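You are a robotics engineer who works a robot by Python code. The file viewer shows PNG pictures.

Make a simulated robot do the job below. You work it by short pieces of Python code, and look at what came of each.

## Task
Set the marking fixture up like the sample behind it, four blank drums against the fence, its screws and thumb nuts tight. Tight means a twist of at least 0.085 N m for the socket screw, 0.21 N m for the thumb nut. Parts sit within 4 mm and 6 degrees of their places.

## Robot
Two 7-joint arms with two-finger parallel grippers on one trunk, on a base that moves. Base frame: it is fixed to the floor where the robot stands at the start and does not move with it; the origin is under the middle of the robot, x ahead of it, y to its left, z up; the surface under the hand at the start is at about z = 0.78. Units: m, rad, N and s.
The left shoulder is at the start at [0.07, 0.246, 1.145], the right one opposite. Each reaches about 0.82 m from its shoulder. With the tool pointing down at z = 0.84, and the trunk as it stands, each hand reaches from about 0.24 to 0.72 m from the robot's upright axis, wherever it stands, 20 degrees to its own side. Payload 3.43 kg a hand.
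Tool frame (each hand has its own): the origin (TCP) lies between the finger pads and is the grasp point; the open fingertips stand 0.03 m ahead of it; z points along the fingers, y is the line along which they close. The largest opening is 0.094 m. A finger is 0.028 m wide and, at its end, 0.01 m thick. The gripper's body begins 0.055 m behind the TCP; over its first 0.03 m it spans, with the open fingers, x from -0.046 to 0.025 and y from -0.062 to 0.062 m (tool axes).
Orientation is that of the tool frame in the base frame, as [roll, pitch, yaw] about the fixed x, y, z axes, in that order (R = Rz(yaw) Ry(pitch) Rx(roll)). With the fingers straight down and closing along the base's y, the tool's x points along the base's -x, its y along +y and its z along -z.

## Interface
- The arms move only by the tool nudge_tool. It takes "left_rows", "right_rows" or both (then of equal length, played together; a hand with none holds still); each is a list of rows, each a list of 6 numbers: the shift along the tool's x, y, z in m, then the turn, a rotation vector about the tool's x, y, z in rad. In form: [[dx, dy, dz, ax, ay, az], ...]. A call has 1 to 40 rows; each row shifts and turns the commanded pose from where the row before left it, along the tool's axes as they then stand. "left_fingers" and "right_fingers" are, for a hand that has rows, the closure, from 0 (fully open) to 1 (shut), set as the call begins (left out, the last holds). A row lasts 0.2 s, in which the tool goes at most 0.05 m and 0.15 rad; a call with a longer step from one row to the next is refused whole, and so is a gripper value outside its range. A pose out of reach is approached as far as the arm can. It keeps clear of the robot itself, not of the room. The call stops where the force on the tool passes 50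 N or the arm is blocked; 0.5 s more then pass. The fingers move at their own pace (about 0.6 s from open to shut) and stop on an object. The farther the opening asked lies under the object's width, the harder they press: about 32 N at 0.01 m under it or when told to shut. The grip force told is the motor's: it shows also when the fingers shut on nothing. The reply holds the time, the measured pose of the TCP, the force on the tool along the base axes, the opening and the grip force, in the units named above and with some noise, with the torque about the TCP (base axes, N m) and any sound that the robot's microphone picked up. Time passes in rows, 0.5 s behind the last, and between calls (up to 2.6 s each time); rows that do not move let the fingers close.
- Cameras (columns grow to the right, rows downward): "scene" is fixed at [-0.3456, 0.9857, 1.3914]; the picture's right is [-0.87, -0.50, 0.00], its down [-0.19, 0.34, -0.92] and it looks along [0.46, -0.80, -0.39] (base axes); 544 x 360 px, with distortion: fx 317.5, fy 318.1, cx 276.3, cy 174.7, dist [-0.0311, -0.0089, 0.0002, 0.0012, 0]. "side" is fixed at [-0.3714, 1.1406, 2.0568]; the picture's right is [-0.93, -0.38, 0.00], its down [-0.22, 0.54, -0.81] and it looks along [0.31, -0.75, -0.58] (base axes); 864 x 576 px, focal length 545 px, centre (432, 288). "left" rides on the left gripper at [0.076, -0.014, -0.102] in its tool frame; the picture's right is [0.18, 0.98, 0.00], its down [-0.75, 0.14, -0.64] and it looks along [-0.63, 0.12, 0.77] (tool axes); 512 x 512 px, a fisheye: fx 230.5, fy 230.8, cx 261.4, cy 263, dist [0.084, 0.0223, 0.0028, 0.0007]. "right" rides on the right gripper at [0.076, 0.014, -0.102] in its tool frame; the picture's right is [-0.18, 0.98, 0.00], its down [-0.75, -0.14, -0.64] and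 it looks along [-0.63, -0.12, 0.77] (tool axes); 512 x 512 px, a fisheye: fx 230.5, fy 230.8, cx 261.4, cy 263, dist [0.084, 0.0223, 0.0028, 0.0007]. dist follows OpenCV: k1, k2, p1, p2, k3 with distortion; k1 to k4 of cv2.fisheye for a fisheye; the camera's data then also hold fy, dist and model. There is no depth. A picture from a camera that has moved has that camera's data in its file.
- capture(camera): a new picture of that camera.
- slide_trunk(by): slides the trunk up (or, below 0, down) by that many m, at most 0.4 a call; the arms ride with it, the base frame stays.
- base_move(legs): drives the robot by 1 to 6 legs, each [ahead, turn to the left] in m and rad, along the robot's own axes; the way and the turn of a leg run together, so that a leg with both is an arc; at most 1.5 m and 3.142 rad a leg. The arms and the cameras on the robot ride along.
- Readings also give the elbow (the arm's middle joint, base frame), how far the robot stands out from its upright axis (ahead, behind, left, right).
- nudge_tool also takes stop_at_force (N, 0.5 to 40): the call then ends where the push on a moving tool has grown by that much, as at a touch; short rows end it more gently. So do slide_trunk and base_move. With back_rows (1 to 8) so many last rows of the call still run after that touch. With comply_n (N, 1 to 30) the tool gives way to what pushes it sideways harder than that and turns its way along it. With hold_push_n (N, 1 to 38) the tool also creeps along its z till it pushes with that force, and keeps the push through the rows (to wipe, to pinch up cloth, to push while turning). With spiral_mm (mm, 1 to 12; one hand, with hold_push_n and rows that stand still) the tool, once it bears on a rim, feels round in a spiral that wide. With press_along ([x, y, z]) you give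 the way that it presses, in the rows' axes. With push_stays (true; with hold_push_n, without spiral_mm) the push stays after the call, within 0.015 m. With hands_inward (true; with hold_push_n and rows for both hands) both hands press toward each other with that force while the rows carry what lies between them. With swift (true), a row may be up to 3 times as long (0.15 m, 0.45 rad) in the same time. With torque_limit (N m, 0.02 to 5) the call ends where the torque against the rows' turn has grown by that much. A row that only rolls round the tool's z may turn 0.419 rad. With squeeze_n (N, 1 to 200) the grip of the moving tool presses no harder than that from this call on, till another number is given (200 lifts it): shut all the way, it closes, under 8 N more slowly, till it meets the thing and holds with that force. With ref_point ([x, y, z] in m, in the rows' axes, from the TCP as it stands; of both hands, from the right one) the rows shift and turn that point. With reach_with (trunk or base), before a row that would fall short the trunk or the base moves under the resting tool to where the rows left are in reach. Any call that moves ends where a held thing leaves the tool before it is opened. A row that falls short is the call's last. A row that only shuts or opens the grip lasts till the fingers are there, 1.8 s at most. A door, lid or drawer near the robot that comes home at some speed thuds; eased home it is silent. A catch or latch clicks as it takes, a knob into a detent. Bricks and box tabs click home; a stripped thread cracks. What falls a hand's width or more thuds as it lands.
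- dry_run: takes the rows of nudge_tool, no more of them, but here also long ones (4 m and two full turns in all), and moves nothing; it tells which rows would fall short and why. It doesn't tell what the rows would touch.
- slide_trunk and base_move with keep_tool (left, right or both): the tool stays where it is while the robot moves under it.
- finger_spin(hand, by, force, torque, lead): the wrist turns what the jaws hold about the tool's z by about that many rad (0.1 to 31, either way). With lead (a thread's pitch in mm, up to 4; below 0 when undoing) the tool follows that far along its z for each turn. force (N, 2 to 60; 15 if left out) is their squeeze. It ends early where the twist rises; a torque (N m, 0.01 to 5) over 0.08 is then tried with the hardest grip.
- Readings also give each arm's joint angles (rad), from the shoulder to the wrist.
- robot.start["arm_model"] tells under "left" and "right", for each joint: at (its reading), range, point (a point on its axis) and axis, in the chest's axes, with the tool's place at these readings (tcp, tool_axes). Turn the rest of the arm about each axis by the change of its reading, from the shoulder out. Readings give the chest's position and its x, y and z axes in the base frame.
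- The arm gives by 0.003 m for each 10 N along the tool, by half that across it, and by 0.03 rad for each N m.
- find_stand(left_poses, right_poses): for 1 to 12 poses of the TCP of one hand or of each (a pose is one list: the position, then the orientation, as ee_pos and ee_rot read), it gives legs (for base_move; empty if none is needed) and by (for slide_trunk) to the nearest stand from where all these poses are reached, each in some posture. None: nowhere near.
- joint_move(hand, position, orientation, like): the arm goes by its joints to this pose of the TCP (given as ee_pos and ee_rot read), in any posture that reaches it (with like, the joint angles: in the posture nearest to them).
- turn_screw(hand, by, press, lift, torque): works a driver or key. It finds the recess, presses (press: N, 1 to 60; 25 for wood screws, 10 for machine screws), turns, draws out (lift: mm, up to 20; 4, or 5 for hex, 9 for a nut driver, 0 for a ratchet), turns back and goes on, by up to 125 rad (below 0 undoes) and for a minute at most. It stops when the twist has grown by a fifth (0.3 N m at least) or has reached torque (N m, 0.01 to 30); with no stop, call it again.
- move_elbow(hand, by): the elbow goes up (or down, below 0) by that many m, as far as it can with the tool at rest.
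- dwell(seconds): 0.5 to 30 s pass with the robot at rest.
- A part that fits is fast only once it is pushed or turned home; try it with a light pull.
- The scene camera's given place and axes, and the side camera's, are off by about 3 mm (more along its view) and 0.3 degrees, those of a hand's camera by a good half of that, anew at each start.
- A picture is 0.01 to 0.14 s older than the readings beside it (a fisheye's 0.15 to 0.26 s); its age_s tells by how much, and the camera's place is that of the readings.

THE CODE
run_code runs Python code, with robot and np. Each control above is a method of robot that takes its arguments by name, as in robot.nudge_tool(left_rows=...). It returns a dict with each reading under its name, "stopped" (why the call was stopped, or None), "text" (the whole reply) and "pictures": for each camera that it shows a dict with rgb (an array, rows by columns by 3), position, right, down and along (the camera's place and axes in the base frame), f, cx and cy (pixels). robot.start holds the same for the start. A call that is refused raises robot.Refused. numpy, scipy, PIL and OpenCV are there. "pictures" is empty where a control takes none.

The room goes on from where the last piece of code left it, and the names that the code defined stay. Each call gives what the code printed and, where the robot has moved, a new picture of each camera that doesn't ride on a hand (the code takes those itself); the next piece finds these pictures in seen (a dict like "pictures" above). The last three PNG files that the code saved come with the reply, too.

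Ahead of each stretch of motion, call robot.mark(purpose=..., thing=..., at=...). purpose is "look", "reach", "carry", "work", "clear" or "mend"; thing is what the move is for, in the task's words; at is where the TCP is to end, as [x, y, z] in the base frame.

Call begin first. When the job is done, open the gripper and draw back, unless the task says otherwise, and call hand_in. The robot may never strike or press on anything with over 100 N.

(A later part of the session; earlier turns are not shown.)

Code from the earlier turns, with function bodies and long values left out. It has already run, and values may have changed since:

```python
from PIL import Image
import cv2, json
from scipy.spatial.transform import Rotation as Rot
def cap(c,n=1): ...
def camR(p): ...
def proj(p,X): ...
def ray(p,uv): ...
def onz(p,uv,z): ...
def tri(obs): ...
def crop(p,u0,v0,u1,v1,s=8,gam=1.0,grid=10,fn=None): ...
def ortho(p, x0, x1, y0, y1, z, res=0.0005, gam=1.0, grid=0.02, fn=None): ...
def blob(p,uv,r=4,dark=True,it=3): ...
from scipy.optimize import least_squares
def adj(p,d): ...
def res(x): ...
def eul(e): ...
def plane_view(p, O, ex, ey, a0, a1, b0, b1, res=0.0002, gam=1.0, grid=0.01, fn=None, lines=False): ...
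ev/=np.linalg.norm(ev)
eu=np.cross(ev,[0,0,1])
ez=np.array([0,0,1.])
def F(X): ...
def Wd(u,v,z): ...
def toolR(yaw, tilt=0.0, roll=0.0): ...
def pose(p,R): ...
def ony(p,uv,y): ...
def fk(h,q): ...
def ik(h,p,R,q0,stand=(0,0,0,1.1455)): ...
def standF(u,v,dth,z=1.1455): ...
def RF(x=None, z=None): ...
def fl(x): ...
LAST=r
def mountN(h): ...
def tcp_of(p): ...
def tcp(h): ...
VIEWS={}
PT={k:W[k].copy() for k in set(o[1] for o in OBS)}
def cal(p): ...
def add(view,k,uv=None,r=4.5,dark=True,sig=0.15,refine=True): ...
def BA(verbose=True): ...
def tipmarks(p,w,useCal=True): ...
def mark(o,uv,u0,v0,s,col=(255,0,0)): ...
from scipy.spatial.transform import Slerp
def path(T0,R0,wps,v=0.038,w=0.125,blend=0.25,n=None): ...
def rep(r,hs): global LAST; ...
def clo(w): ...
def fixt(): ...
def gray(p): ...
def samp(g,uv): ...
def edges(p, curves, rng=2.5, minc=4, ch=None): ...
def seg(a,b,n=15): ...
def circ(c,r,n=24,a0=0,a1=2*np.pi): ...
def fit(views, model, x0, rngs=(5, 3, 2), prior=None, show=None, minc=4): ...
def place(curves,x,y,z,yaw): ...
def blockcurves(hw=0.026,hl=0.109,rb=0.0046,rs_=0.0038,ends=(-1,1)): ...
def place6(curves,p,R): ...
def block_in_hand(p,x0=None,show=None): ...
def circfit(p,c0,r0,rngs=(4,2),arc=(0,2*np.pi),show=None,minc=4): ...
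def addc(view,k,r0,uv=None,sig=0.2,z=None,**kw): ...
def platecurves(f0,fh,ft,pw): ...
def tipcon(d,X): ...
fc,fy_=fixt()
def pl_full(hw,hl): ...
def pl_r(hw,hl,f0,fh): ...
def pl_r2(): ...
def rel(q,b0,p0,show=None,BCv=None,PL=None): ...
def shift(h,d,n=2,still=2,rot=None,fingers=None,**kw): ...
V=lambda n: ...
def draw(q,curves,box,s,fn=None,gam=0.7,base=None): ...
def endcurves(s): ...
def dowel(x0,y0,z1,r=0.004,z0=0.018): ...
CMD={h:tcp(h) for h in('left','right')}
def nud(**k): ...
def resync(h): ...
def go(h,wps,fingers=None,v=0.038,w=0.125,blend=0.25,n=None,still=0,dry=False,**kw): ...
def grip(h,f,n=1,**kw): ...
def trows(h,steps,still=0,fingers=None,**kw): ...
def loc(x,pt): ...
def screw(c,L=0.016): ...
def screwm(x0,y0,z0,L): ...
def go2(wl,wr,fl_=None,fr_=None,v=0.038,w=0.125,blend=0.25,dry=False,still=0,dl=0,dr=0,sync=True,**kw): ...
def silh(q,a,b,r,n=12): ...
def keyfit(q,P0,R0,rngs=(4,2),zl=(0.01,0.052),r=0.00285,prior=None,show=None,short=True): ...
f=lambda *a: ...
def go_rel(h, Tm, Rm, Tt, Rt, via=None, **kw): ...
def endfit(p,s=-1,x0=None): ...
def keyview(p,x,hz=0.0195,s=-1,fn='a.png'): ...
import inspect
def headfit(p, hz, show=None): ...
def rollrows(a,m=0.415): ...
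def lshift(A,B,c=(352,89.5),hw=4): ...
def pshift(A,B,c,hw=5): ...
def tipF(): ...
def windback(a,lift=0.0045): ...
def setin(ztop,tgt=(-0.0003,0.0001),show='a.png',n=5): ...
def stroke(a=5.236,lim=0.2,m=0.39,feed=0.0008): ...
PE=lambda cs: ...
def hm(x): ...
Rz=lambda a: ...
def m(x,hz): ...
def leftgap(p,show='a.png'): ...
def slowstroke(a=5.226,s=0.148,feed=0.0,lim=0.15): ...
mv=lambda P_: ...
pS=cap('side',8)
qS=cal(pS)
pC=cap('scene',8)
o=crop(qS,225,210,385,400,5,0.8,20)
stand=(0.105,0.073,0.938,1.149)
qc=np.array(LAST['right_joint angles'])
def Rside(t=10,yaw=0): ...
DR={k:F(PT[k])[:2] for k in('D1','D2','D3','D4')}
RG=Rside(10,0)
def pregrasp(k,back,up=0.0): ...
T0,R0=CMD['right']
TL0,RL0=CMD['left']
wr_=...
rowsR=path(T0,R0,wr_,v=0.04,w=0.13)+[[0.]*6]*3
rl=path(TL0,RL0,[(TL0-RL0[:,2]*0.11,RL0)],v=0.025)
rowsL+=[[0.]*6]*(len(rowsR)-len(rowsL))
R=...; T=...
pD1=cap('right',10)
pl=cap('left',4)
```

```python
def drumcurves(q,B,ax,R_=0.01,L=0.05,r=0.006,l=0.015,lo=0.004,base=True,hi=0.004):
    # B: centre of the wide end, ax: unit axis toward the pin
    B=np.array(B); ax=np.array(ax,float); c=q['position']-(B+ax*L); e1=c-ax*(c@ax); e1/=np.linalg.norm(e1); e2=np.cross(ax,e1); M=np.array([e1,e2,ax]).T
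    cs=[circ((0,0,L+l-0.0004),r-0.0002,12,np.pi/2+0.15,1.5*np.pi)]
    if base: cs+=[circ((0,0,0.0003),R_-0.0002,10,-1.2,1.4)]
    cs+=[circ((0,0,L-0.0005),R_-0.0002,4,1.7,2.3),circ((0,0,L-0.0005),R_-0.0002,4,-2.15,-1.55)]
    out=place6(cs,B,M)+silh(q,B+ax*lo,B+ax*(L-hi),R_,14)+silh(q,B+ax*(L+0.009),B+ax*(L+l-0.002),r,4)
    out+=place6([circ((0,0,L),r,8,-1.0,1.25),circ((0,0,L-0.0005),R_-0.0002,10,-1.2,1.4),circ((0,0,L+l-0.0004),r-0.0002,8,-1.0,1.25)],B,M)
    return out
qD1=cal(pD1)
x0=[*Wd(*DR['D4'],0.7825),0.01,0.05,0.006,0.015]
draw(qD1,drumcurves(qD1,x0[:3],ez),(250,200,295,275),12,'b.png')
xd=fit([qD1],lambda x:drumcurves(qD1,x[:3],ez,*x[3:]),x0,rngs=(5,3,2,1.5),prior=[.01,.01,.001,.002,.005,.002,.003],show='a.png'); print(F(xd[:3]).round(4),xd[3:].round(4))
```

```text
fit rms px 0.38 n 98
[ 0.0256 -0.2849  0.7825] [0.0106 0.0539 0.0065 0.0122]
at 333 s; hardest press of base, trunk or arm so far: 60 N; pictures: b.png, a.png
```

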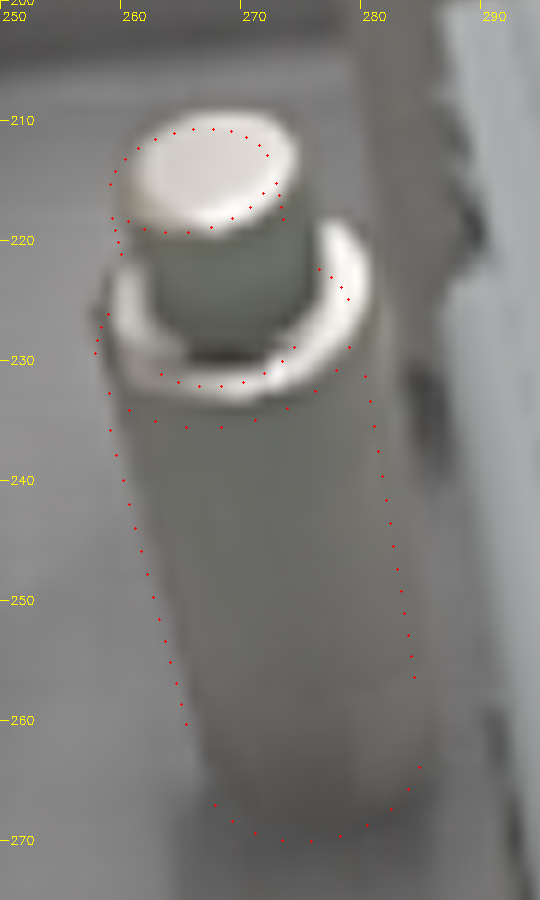

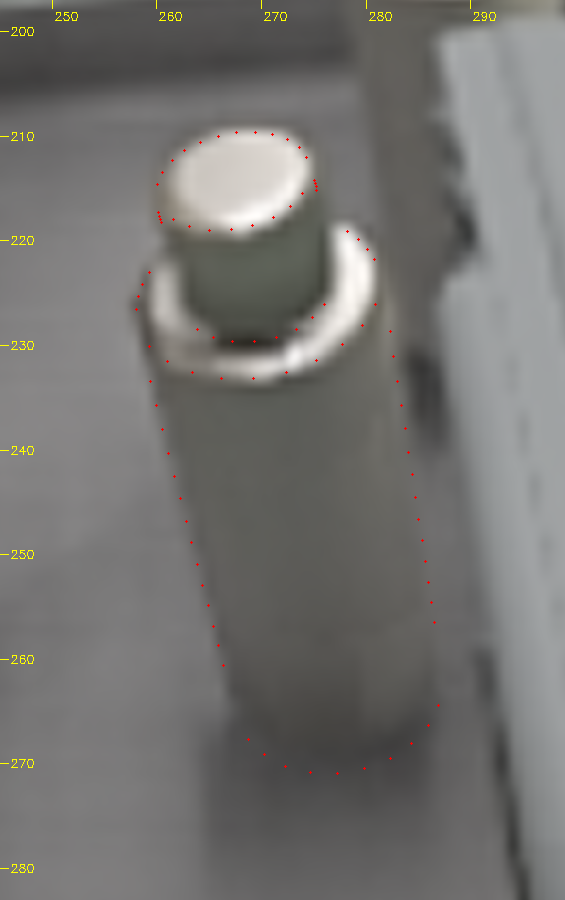

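```python
DR['D4']=F(xd[:3])[:2]
r=go('right',[(pregrasp('D4',0.022,0.003),RG)],still=3,v=0.02)
pD2=cap('right',10); qD2=cal(pD2)
def joint(x,qs): return [drumcurves(q,x[:3],ez,*x[3:],base=False) for q in qs]
def fitmulti(qs,mod,x0,rngs=(4,2,1.5),prior=None,minc=4):
    x=np.array(x0,float)
    for rg in rngs:
        E=[edges(q,cs,rg,minc) for q,cs in zip(qs,mod(x))]
        def rs(y):
            r=[]
            for q,cs,e in zip(qs,mod(y),E):
                for (X,_),(pt,nr,ok) in zip(cs,e): r.append(((proj(q,X)-pt)*nr).sum(1)[ok]/0.3)
            if prior is not None: r.append((y-np.array(x0))/np.array(prior))
            return np.concatenate(r)
        o=least_squares(rs,x,loss='cauchy',x_scale=1e-3); x=o.x
    print('rms',round(0.3*np.median(np.abs(o.fun))*1.48,2),len(o.fun)); return x
x0=xd.copy(); x0[2]+=0.002; x0[4]=0.052
xj=fitmulti([qD1,qD2],lambda x:joint(x,[qD1,qD2]),x0,prior=[.01,.01,.01,.002,.00001,.002,.003]); print(F(xj[:3]).round(4),xj[3:].round(4),'shoulder',xj[2]+xj[4])
draw(qD2,drumcurves(qD2,xj[:3],ez,*xj[3:]),(215,170,315,280),9,'a.png')
T,R=tcp_of(pD2); print('shoulder in tool',(R.T@(xj[:3]+ez*xj[4]-T)).round(4))
crop(cal(cap('side',6)),285,290,345,380,10,0.7,10,'b.png');
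```

```text
t=334.1 stopped=None
 right F=[ 0.023  -0.3347  0.8472] z=[-0.003  0.985 -0.174] x=[-0.003  0.174  0.985] f=[-0.3 -0.5 -0.1] tq=[0.0, 0.01, 0.02] w=0.0363 grip=0.0 q=[1.473, 2.241, 0.75, 1.766, 0.342, -1.588, 1.161]
  >> right joints allow a turn about the tool's z of: [2.269, -4.538]
  >> hardest press of base, trunk or arm so far: 60 N
  >> stops so far: 1
  err right [-1.  -1.6 -0.3] [ 3.2 -0.2 -3.3]
rms 0.49 169
[ 0.0247 -0.2755  0.7763] [0.0112 0.052  0.0069 0.013 ] shoulder 0.8282875046208574
shoulder in tool [-0.0083  0.0019  0.0616]
at 334 s; hardest press of base, trunk or arm so far: 60 N; pictures: scene, side, a.png, b.png
```

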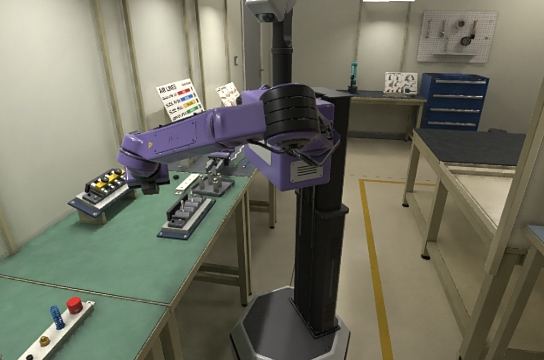

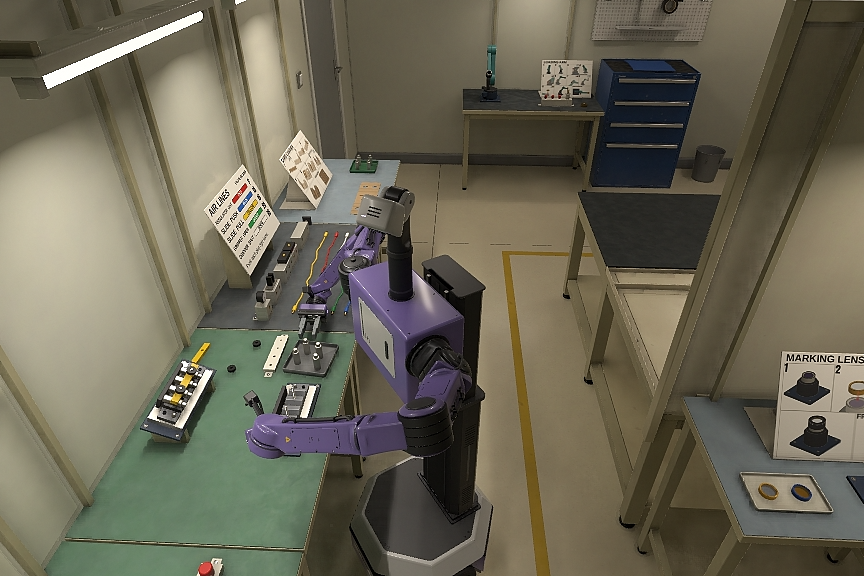

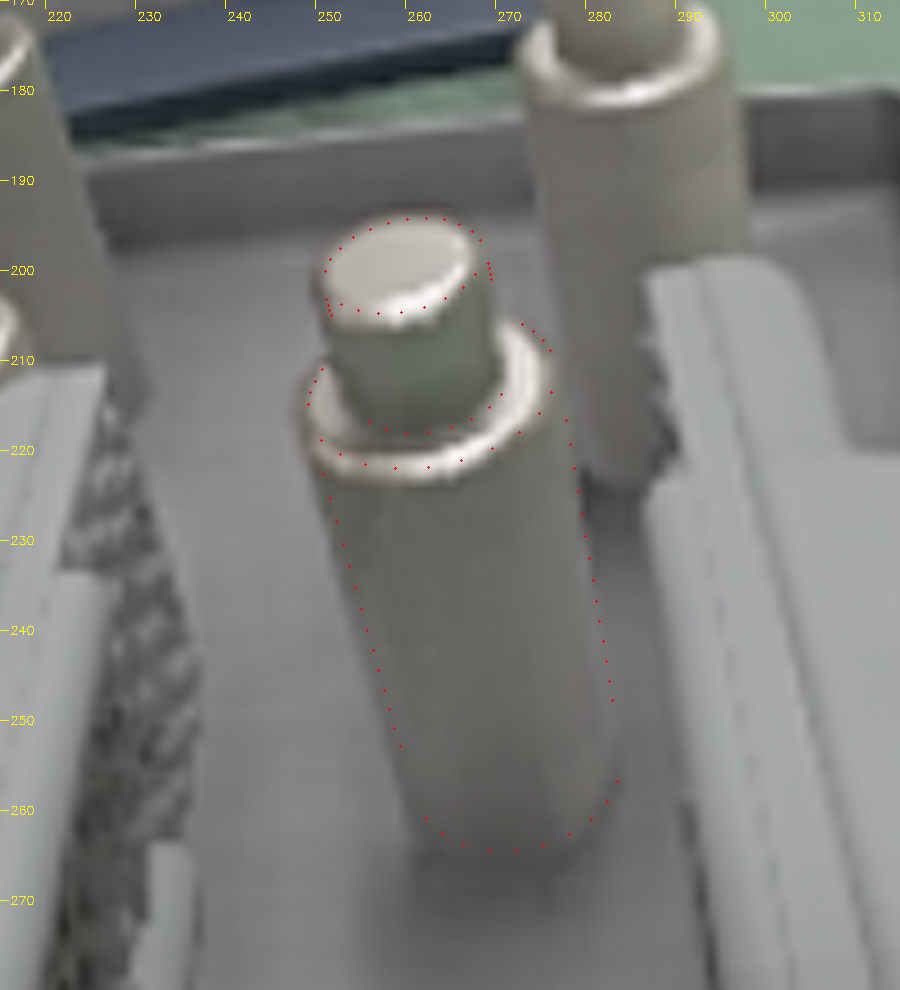

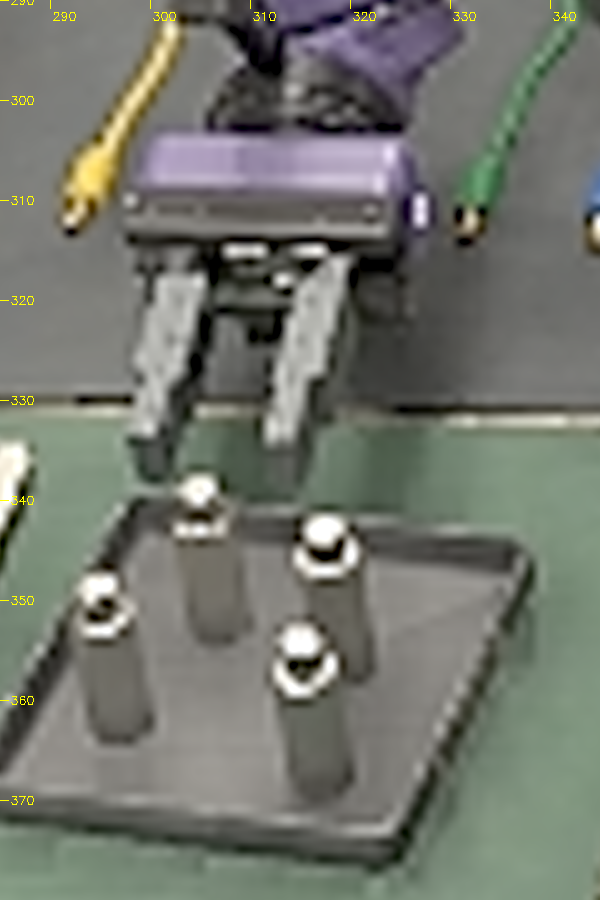

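```python
DR['D4']=F(PT['D4'])[:2]
cand=[]
for nm in VIEWS:
    if 'side' in nm or 'scene' in nm: continue
    qv=V(nm); X=np.array([Wd(*DR[k],0.84) for k in DR]); uv=proj(qv,X); dist=np.linalg.norm(X-qv['position'],axis=1); ok=(uv[:,0]>20)&(uv[:,0]<492)&(uv[:,1]>8)&(uv[:,1]<270)&((X-qv['position'])@qv['along']>0)
    if ok.any() and dist.min()<0.42: cand.append(nm); print(nm,F(qv['position']).round(2),dist.round(2),ok)
ims=[]
for nm in cand[-20:]:
    qv=V(nm); c=proj(qv,Wd(0.01,-0.245,0.82)[None])[0]; o=crop(qv,c[0]-90,c[1]-80,c[0]+90,c[1]+80,1.4,0.7,0); cv2.putText(o,nm,(3,14),0,0.5,(255,255,0),1); ims.append(cv2.resize(o,(252,224)))
while len(ims)%5: ims.append(ims[0]*0)
Image.fromarray(np.vstack([np.hstack(ims[i:i+5]) for i in range(0,len(ims),5)])).save('a.png')
```

```text
0right [-0.11 -0.23  1.24] [0.41 0.41 0.43 0.42] [ True  True  True  True]
5right [ 0.05 -0.14  1.16] [0.34 0.35 0.33 0.35] [ True False  True  True]
6right [ 0.05 -0.15  1.16] [0.34 0.35 0.33 0.35] [ True False  True  True]
8right [ 0.11 -0.29  0.97] [0.21 0.19 0.16 0.16] [ True  True  True  True]
14right [ 0.11 -0.29  0.97] [0.21 0.19 0.16 0.16] [ True  True  True  True]
15right [ 0.11 -0.28  0.94] [0.19 0.17 0.13 0.13] [False False  True  True]
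17right [ 0.11 -0.33  0.94] [0.21 0.18 0.15 0.14] [ True False  True  True]
19right [ 0.11 -0.37  0.94] [0.23 0.2  0.18 0.16] [False  True False  True]
20right [-0.03 -0.17  0.97] [0.14 0.17 0.17 0.19] [False False  True False]
23right [-0.   -0.28  1.13] [0.3  0.29 0.3  0.29] [ True  True  True  True]
24left [0.08 0.01 1.09] [0.35 0.39 0.35 0.39] [ True  True  True  True]
24right [-0.01 -0.19  1.12] [0.29 0.3  0.29 0.3 ] [ True False  True False]
25left [0.08 0.01 1.09] [0.35 0.39 0.35 0.39] [ True  True  True  True]
26left [0.08 0.01 1.09] [0.35 0.39 0.35 0.39] [ True  True  True  True]
27right [-0.03 -0.17  1.03] [0.2  0.22 0.22 0.23] [ True False  True False]
28right [-0.04 -0.17  1.03] [0.19 0.21 0.22 0.23] [ True False  True False]
29left [0.08 0.03 1.11] [0.38 0.41 0.38 0.42] [ True  True  True  True]
30left [0.08 0.01 1.09] [0.35 0.39 0.35 0.39] [ True  True  True  True]
31left [0.08 0.01 1.09] [0.35 0.38 0.35 0.39] [ True  True  True  True]
32left [0.08 0.01 1.09] [0.35 0.39 0.35 0.39] [ True  True  True  True]
33left [0.08 0.01 1.09] [0.35 0.39 0.35 0.39] [ True  True  True  True]
34right [-0.03 -0.17  1.03] [0.2  0.22 0.22 0.23] [ True False  True False]
at 334 s; hardest press of base, trunk or arm so far: 60 N; pictures: a.png
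```

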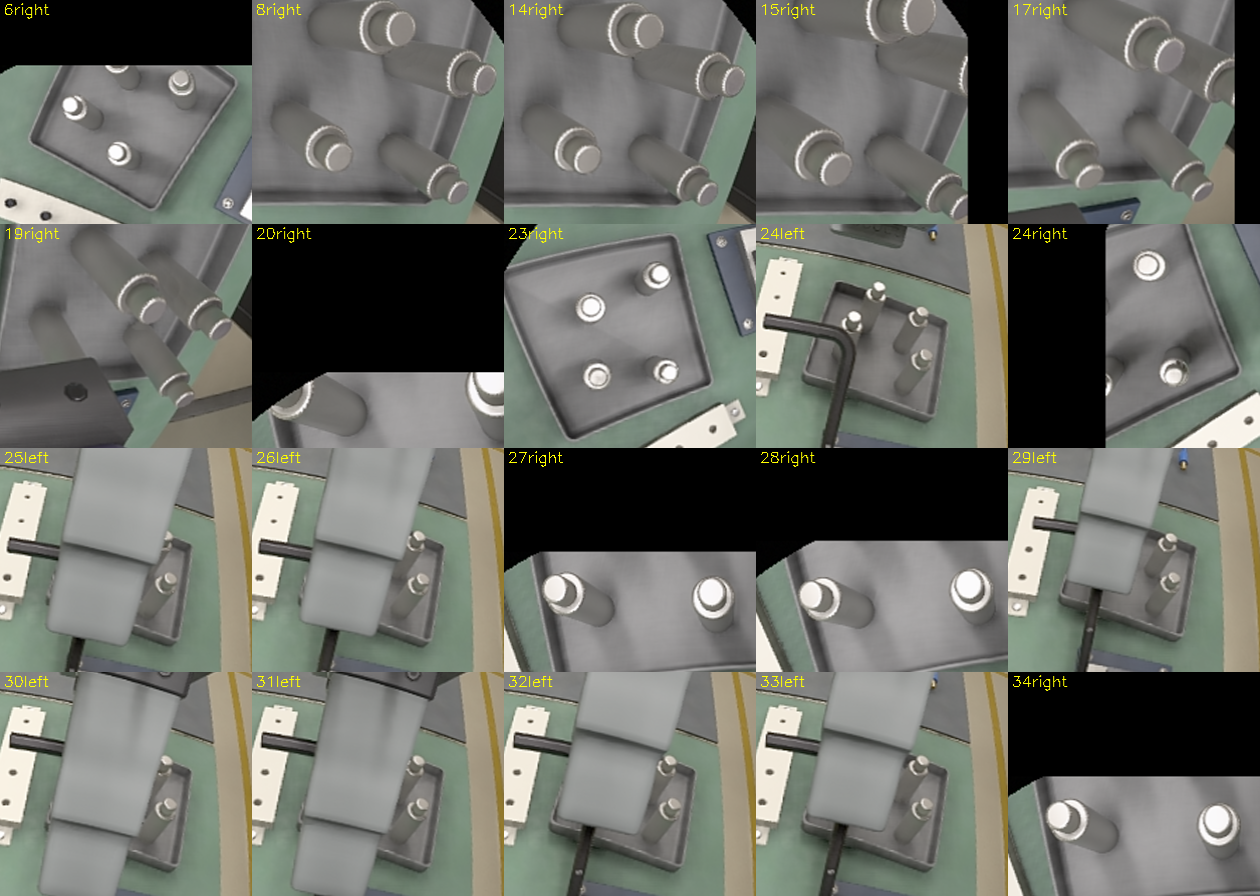

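```python
vs={'23':V('23right'),'14':V('14right'),'34':V('34right'),'D1':qD1,'D2':qD2}
OBSD={}; ims=[]
for nm,qv in vs.items():
    row=[]
    for k in DR:
        c0=Wd(*DR[k],0.847); uv=proj(qv,c0[None])[0]
        if not(15<uv[0]<497 and 10<uv[1]<260): row.append(np.zeros((200,200,3),np.uint8)); continue
        import io,contextlib
        with contextlib.redirect_stdout(io.StringIO()): c,r_=circfit(qv,c0,0.0061,rngs=(4,2.5,1.5))
        uv=proj(qv,c[None])[0]; OBSD[nm,k]=(uv,r_); o=draw(qv,[circ(c,r_)],(uv[0]-20,uv[1]-20,uv[0]+20,uv[1]+20),5); cv2.putText(o,nm+k+' %.1f'%(r_*1000),(3,190),0,0.5,(255,255,0),1); row.append(cv2.resize(o,(200,200)))
    ims.append(np.hstack(row))
Image.fromarray(np.vstack(ims)).save('a.png')
```

```text
at 334 s; hardest press of base, trunk or arm so far: 60 N; pictures: a.png
```

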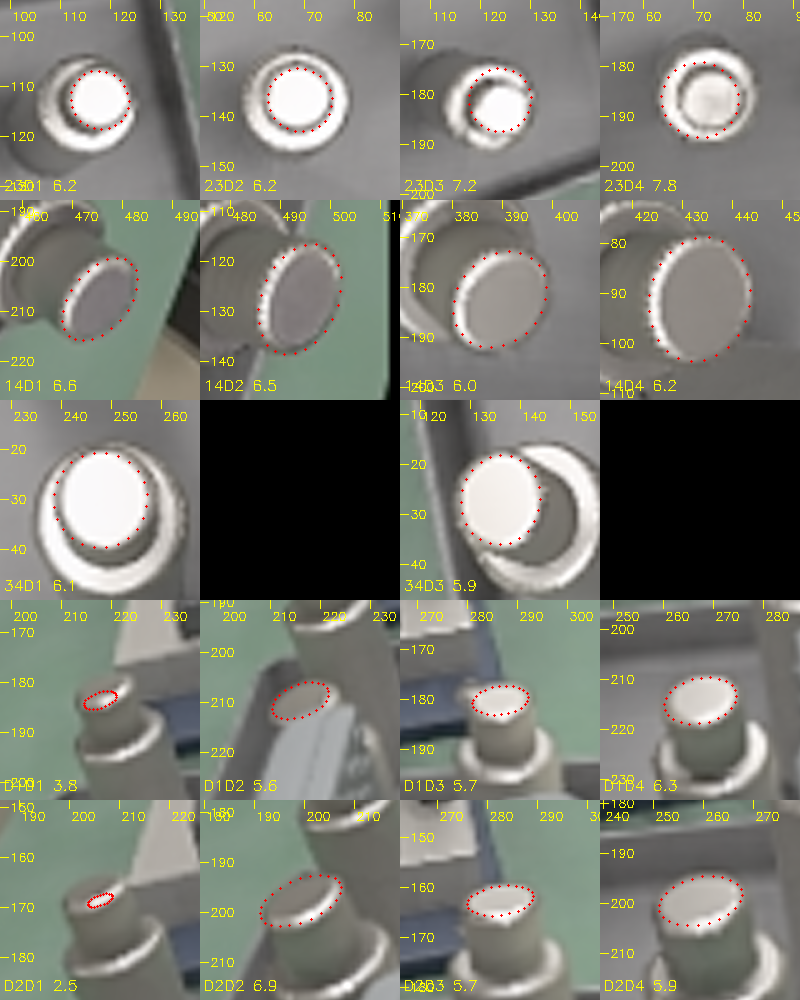

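```python
O={k:v[0] for k,v in OBSD.items()}
O['23','D3']=np.array([124.3,182.6]);O['23','D4']=np.array([73.1,187.0]);O['D1','D1']=np.array([218.3,182.0]);O['D2','D1']=np.array([205.3,167.0])
vn=list(vs); dn=list(DR)
def unpack(x): return {k:Wd(x[2*i],x[2*i+1],x[8]) for i,k in enumerate(dn)},{n:adj(vs[n],x[9+6*j:15+6*j]) for j,n in enumerate(vn)}
def rs(x):
    Pp,Qq=unpack(x); r=[(proj(Qq[n],Pp[k][None])[0]-uv)/0.3 for (n,k),uv in O.items()]
    return np.r_[np.concatenate(r),(x[9:].reshape(-1,6)/np.r_[[0.0015]*3,[0.004]*3]).ravel()]
x0=np.r_[np.ravel([DR[k] for k in dn]),0.847,np.zeros(6*len(vn))]
o=least_squares(rs,x0,x_scale=1e-3,loss='soft_l1'); xb_=o.x; Pp,Qq=unpack(xb_)
print((o.fun[:2*len(O)]*0.3).round(2)); print({k:F(Pp[k]).round(4) for k in dn}); print((xb_[9:].reshape(-1,6)*1000).round(1))
# D4 pin top in the present tool frame
def intool(qadj,qraw,X,p):
    Xc=camR(qadj)@(X-qadj['position']); Xw=qraw['position']+camR(qraw).T@Xc; T,R=tcp_of(p); return R.T@(Xw-T),Xw
t_,Xw=intool(Qq['D2'],qD2,Pp['D4'],pD2); print('pin top in tool',t_.round(4),'believed world',F(Xw).round(4))
# dims from all views with poses held
def mod(x): return [sum([drumcurves(Qq[n],Pp[k]-ez*(x[1]+x[3]-0.0004),ez,*x,base=False,lo=0.015) for k in ks],[]) for n,ks in use]
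use=[('14',['D3','D4']),('D1',['D4']),('D2',['D4','D3']),('34',['D1','D3'])]
dm=fitmulti([Qq[n] for n,_ in use],mod,[0.0105,0.052,0.0062,0.012],rngs=(2.5,1.5),prior=[.01,1e-5,.01,.01]); print(dm.round(5))
ims=[]
for (n,ks),box in zip(use,[(340,60,460,200),(230,170,320,275),(230,150,310,275),(120,10,270,90)]):
    cs=sum([drumcurves(Qq[n],Pp[k]-ez*(dm[1]+dm[3]-0.0004),ez,*dm) for k in ks],[]); s=600/(box[3]-box[1]); ims.append(draw(Qq[n],cs,box,s)[:598])
Image.fromarray(np.hstack(ims[:3])).save('a.png'); Image.fromarray(ims[3]).save('b.png')
```

```text
[-0.24  0.08 -0.13 -0.57  0.    1.06  0.63 -0.11 -0.11  0.05  0.12  0.03  0.27  0.09 -0.3  -0.16  0.06 -0.09 -0.07  0.11  0.01 -0.76  0.21  0.67 -0.09  0.11 -0.11 -0.11 -0.13 -0.22  0.4  -0.17  0.05
  0.12 -0.22  0.19]
{'D1': array([-0.0269, -0.2101,  0.847 ]), 'D2': array([-0.0227, -0.2656,  0.847 ]), 'D3': array([ 0.0466, -0.234 ,  0.847 ]), 'D4': array([ 0.025 , -0.2844,  0.847 ])}
[[-0.6 -0.3 -0.7 -0.5  1.7  0.5]
 [-1.3  0.2 -1.1  1.1 -0.6  1.1]
 [-0.7  0.9 -0.6  0.  -0.7  3. ]
 [-0.4  0.6  1.4 -0.1  0.4  0.1]
 [-0.2 -0.1  1.3 -2.   0.9 -6.2]]
pin top in tool [0.009  0.0023 0.0484] believed world [ 0.0251 -0.2855  0.8476]
rms 0.68 572
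[0.01066 0.052   0.0063  0.01282]
at 334 s; hardest press of base, trunk or arm so far: 60 N; pictures: a.png, b.png
```

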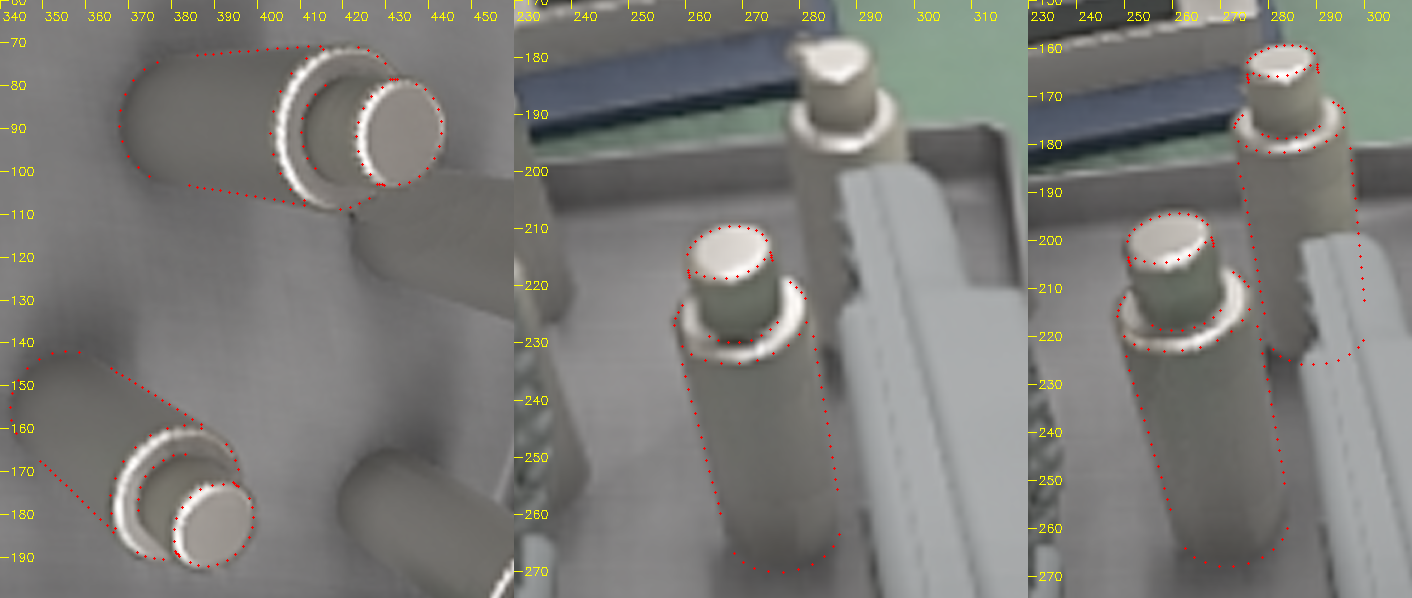

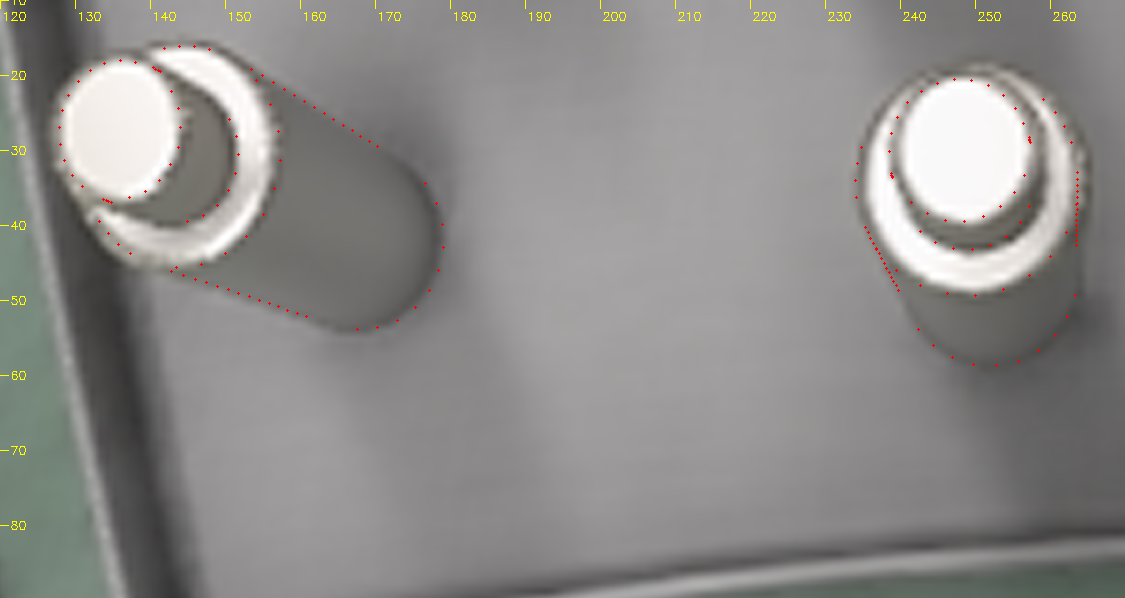

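```python
DIM=(0.0105,0.052,0.0063,0.0128)
DP={k:Pp[k].copy() for k in dn}
T,R=tcp('right'); SH_T=np.array([-0.003,0.0016,0.0255])
sh=R.T@(Xw-ez*0.0124-T); print(sh.round(4))
Tg=T+R@(sh-SH_T); robot.mark(purpose='reach',thing='blank drum',at=[float(a) for a in Tg])
CMD['right']=(T,CMD['right'][1])
r=go('right',[(Tg,RG)],still=3,v=0.012)
def drumfit(p,Bguess,ax,show='a.png',free_ax=False,box=None,lo=0.02):
    q=cal(p); T,R=tcp_of(p); ax=np.array(ax,float); e1=np.cross(ax,[0.3,0.5,0.1]); e1/=np.linalg.norm(e1); e2=np.cross(ax,e1)
    def A(x): a=ax+x[3]*e1+x[4]*e2; return a/np.linalg.norm(a)
    mod=lambda x:[drumcurves(q,x[:3]-A(x)*DIM[1],A(x),*DIM,base=False,lo=lo)]
    x0=np.r_[Bguess,0,0]; s=0.1 if free_ax else 0.003
    x=fitmulti([q],mod,x0,rngs=(4,2.5,1.5),prior=[.003,.003,.003,s,s])
    cs=drumcurves(q,x[:3]-A(x)*DIM[1],A(x),*DIM); uv=np.vstack([proj(q,X) for X,_ in cs]); b=box or (uv[:,0].min()-25,uv[:,1].min()-12,uv[:,0].max()+25,uv[:,1].max()+10)
    if show: draw(q,cs,b,min(10,850/(b[3]-b[1])),show)
    print('shoulder in tool',(R.T@(x[:3]-T)).round(4),'axis',(R.T@A(x)).round(3),'world',F(x[:3]).round(4)); return x[:3],A(x)
pD3=cap('right',10); S_,A_=drumfit(pD3,Xw-ez*0.0124,ez)
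```

```text
[-0.0032  0.0023  0.0506]
t=336.0 stopped=None
 right F=[ 0.0246 -0.3105  0.843 ] z=[-0.002  0.985 -0.174] x=[-0.004  0.174  0.985] f=[-0.  -0.3 -0.3] tq=[-0.01, -0.02, 0.03] w=0.0363 grip=0.0 q=[1.522, 2.251, 0.719, 1.819, 0.278, -1.501, 1.15]
  >> right joints allow a turn about the tool's z of: [2.269, -4.538]
  >> hardest press of base, trunk or arm so far: 60 N
  >> stops so far: 1
  err right [ 1.  -0.4  0.4] [ 1.6 -0.6 -3.7]
rms 0.41 87
shoulder in tool [-0.0009  0.0035  0.0213] axis [ 0.986 -0.006 -0.164] world [ 0.0281 -0.2896  0.8385]
at 336 s; hardest press of base, trunk or arm so far: 60 N; pictures: scene, side, a.png
```

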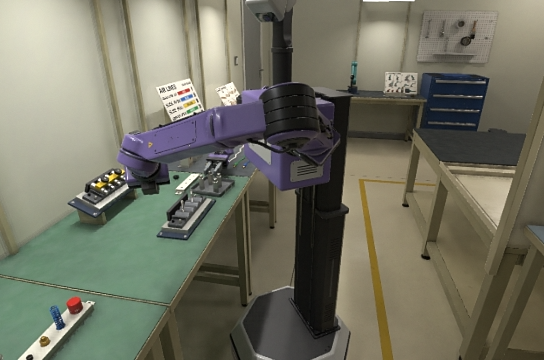

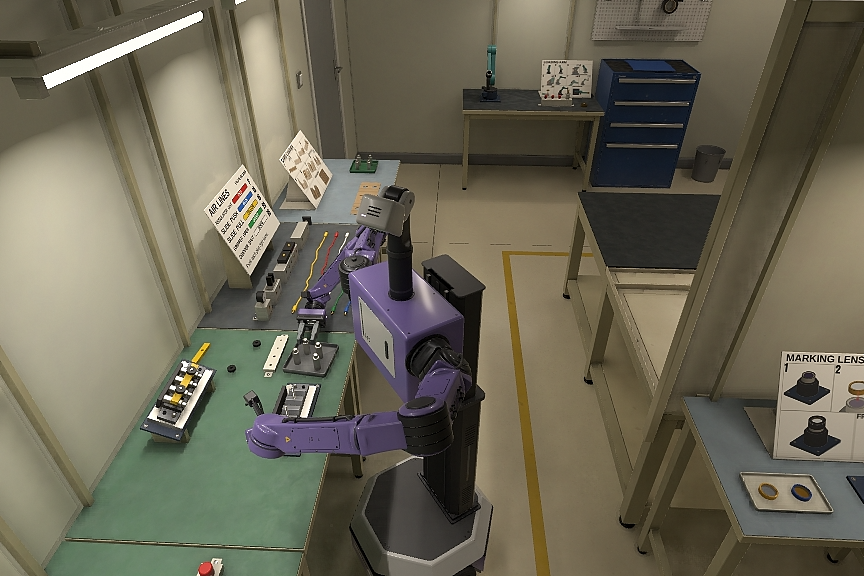

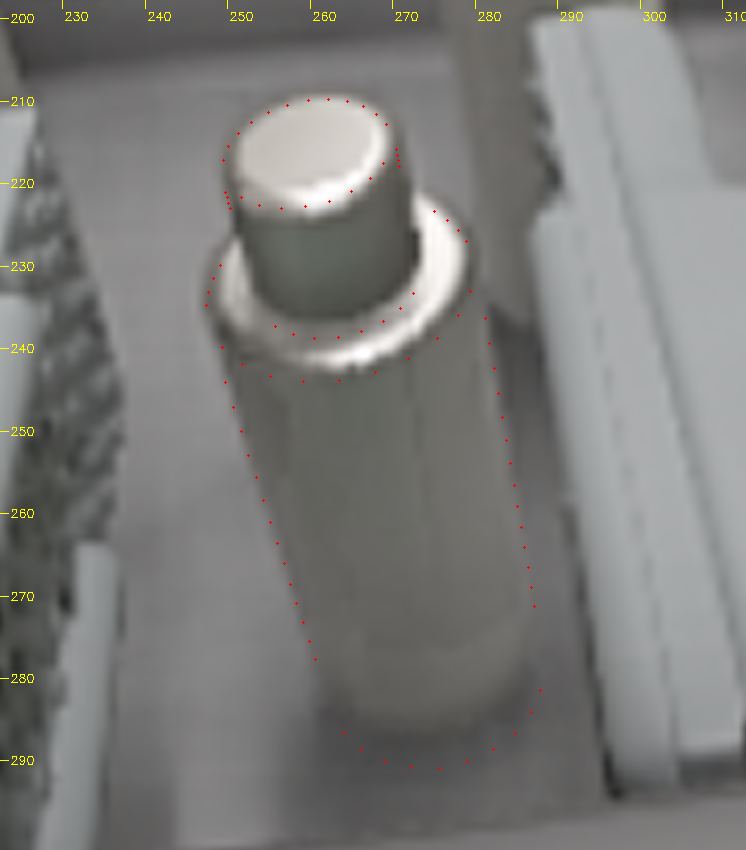

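```python
qD3=cal(pD3); T,R=tcp_of(pD3); print('predicted pin top',(R.T@(Xw-T)).round(4))
def m2(x): return [drumcurves(qD3,x[:3]-ez*(x[4]+x[6]),ez,*x[3:],base=True,lo=0.008)]
x=fitmulti([qD3],m2,[*(Xw+ez*0.0004),0.0105,0.052,0.0063,0.012],rngs=(3,2,1.5),prior=[.001,.001,.001,.001,.002,.001,.002])
print((R.T@(x[:3]-T)).round(4),x[3:].round(4),'shoulder',(R.T@(x[:3]-ez*x[6]-T)).round(4))
a=draw(qD3,m2(x)[0],(225,195,305,295),8); b=draw(qD3,drumcurves(qD3,Xw-ez*(0.052+0.0116),ez,0.0105,0.052,0.0063,0.012),(225,195,305,295),8)
Image.fromarray(np.hstack([a,b])).save('a.png')
```

```text
predicted pin top [0.0089 0.0006 0.0238]
rms 0.31 99
[0.0094 0.0032 0.0233] [0.0109 0.0471 0.0067 0.0113] shoulder [-0.0017  0.0031  0.0252]
at 336 s; hardest press of base, trunk or arm so far: 60 N; pictures: a.png
```

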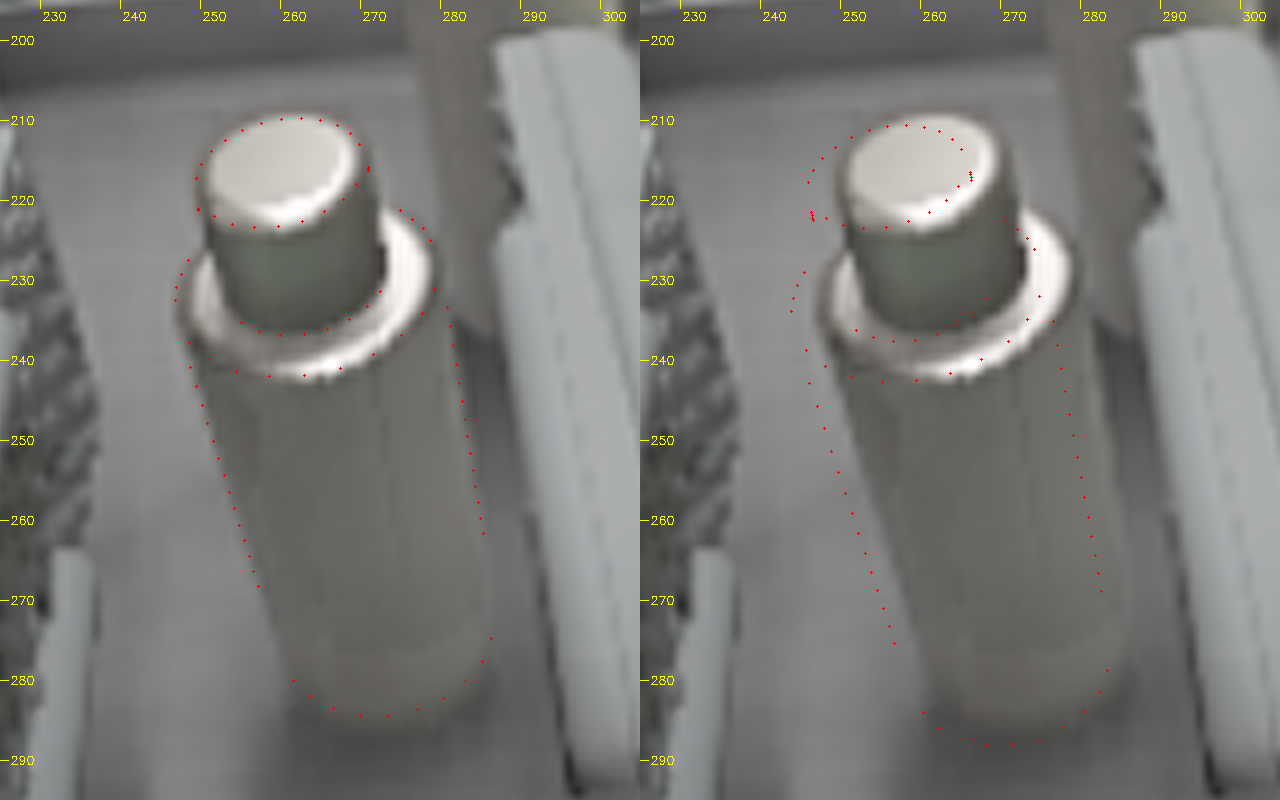

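```python
r=trows('right',[((0,0.001,0),1),((0,0,0),2)],fingers=1.0)
w=r['right_width']; f0=np.array(r['right_ft_force'])
pG=cap('right',8)
if 0.017<w<0.025:
    T,R=CMD['right']; robot.mark(purpose='carry',thing='blank drum',at=[float(a) for a in Wd(-0.025,0.057,0.86)])
    r=go('right',[(T+[0,0,0.085],RG)],v=0.03,still=3); print(r.get('right_mean force'))
pH=cap('right',10)
Image.fromarray(np.hstack([crop(cal(a),215,185,315,300,7,0.7,10) for a in (pG,pH)])).save('a.png')
```

```text
t=336.7 stopped=None
 right F=[ 0.0248 -0.3097  0.8434] z=[-0.002  0.984 -0.177] x=[-0.003  0.177  0.984] f=[-0.3  0.5  1.6] tq=[-0.02, 0.07, 0.02] w=0.0212 grip=32.4 q=[1.524, 2.248, 0.719, 1.817, 0.278, -1.501, 1.154]
  >> right joints allow a turn about the tool's z of: [2.269, -4.538]
  >> hardest press of base, trunk or arm so far: 60 N
  >> stops so far: 1
  err right [-0.2  0.5  0.6] [ 1.3 -2.8 -1.9]
t=338.6 stopped=None
 right F=[ 0.0259 -0.3094  0.9265] z=[-0.     0.985 -0.174] x=[-0.001  0.174  0.985] f=[ 0.2  0.  -1.1] tq=[-0.05, 0.0, 0.0] w=0.0212 grip=31.4 q=[1.321, 2.405, 1.03, 2.018, 0.311, -1.539, 1.321]
  >> right joints allow a turn about the tool's z of: [2.094, -4.538]
  >> hardest press of base, trunk or arm so far: 60 N
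  >> stops so far: 1
  err right [ 1.   0.6 -1.5] [ 0.2 -0.5 -1. ]
[-0.21, 0.1, -1.39]
at 339 s; hardest press of base, trunk or arm so far: 60 N; pictures: scene, side, a.png
```

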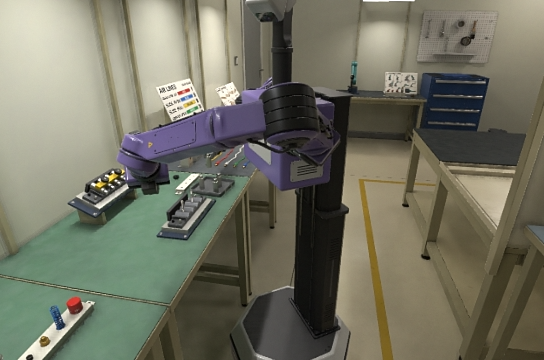

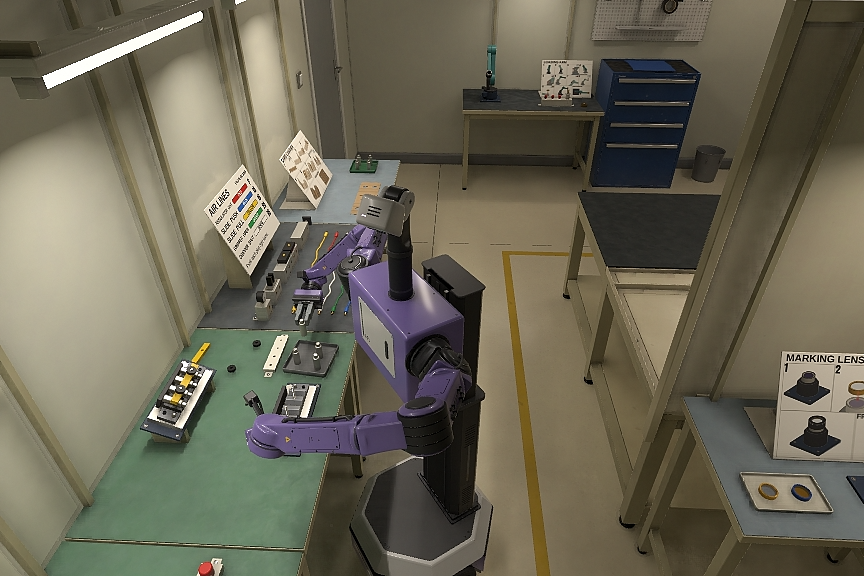

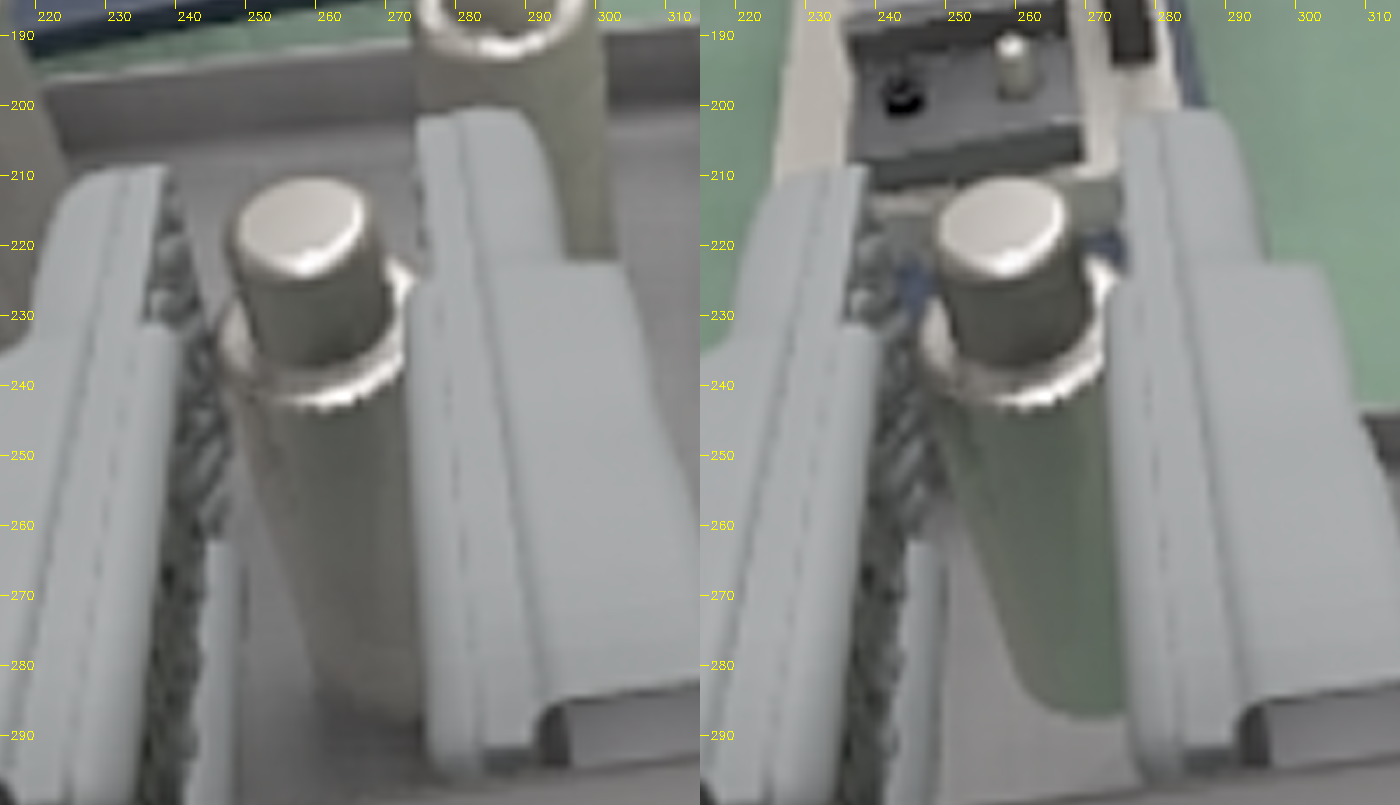

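```python
DIM=(0.011,0.0505,0.0066,0.012)
AXT=np.array([np.cos(np.radians(10)),0,-np.sin(np.radians(10))])
RPL=toolR(fy_,np.radians(10)); print(np.array([eu,ev,ez])@RPL@AXT)
SH=np.array([-0.0022,0.0016,0.0258]); WE=SH-AXT*DIM[1]
BCEN=np.array([-0.0008,0.0025,0.8048])
def placeT(vg,du,dz,WE=None,R_=None):
    WE=globals()['WE'] if WE is None else WE; R_=RPL if R_ is None else R_
    return Wd(BCEN[0]+0.035+du,BCEN[1]+vg,BCEN[2]+0.0266+dz)-R_@WE
def carryrows(vg,dz,du=-0.007):
    T0,R0=CMD['right']; Te=placeT(vg,du,dz); Th=placeT(vg,du-0.004,0.085); mid=0.45*T0+0.55*Th; mid[2]=0.965
    sl=Slerp([0,1],Rot.from_matrix([R0,RPL]))
    wps=[(mid,sl(0.58).as_matrix()),(Th,RPL),(Te,RPL)]
    if T0[2]<0.9: wps=[(T0+[0,0,0.075],R0)]+wps
    return path(T0,R0,wps,v=0.034,w=0.125)
def checkrows(rows):
    T,R=CMD['right']; o=[]
    for row in rows:
        T=T+R@np.array(row[:3]); R=R@Rot.from_rotvec(row[3:]).as_matrix(); a=F(T+R@WE); b=F(T+R@(SH+AXT*0.012)); o.append('%.3f,%.3f,%.3f|%.3f'%(*a,b[2]))
    print('  '.join(o))
rows=carryrows(0.057,0.062); checkrows(rows); print(len(rows),robot.dry_run(right_rows=rows)['text'])
```

```text
[-9.99999566e-01 -9.31825987e-04  3.29245440e-17]
0.027,-0.281,0.871|0.933  0.026,-0.271,0.872|0.934  0.026,-0.255,0.875|0.936  0.025,-0.238,0.878|0.938  0.026,-0.221,0.882|0.940  0.026,-0.203,0.886|0.941  0.026,-0.186,0.891|0.943  0.027,-0.167,0.896|0.945  0.028,-0.149,0.902|0.946  0.028,-0.130,0.908|0.948  0.029,-0.111,0.914|0.949  0.029,-0.088,0.914|0.944  0.029,-0.065,0.914|0.939  0.028,-0.042,0.914|0.934  0.028,-0.018,0.914|0.930  0.027,0.007,0.915|0.925  0.025,0.031,0.916|0.921  0.024,0.056,0.915|0.916  0.026,0.059,0.900|0.900  0.027,0.059,0.893|0.893
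20 right hand would fall short: row 8, 9, 10, 11, 12, 13, 14, 15 (row 8: joint 4 at its end (1 is at the shoulder); short by 0.006 m and 0.035 rad; another posture of the arm reaches the last pose; with reach_with the robot looks for a place from which the rows are in reach)
at 339 s; hardest press of base, trunk or arm so far: 60 N; pictures: scene, side
```

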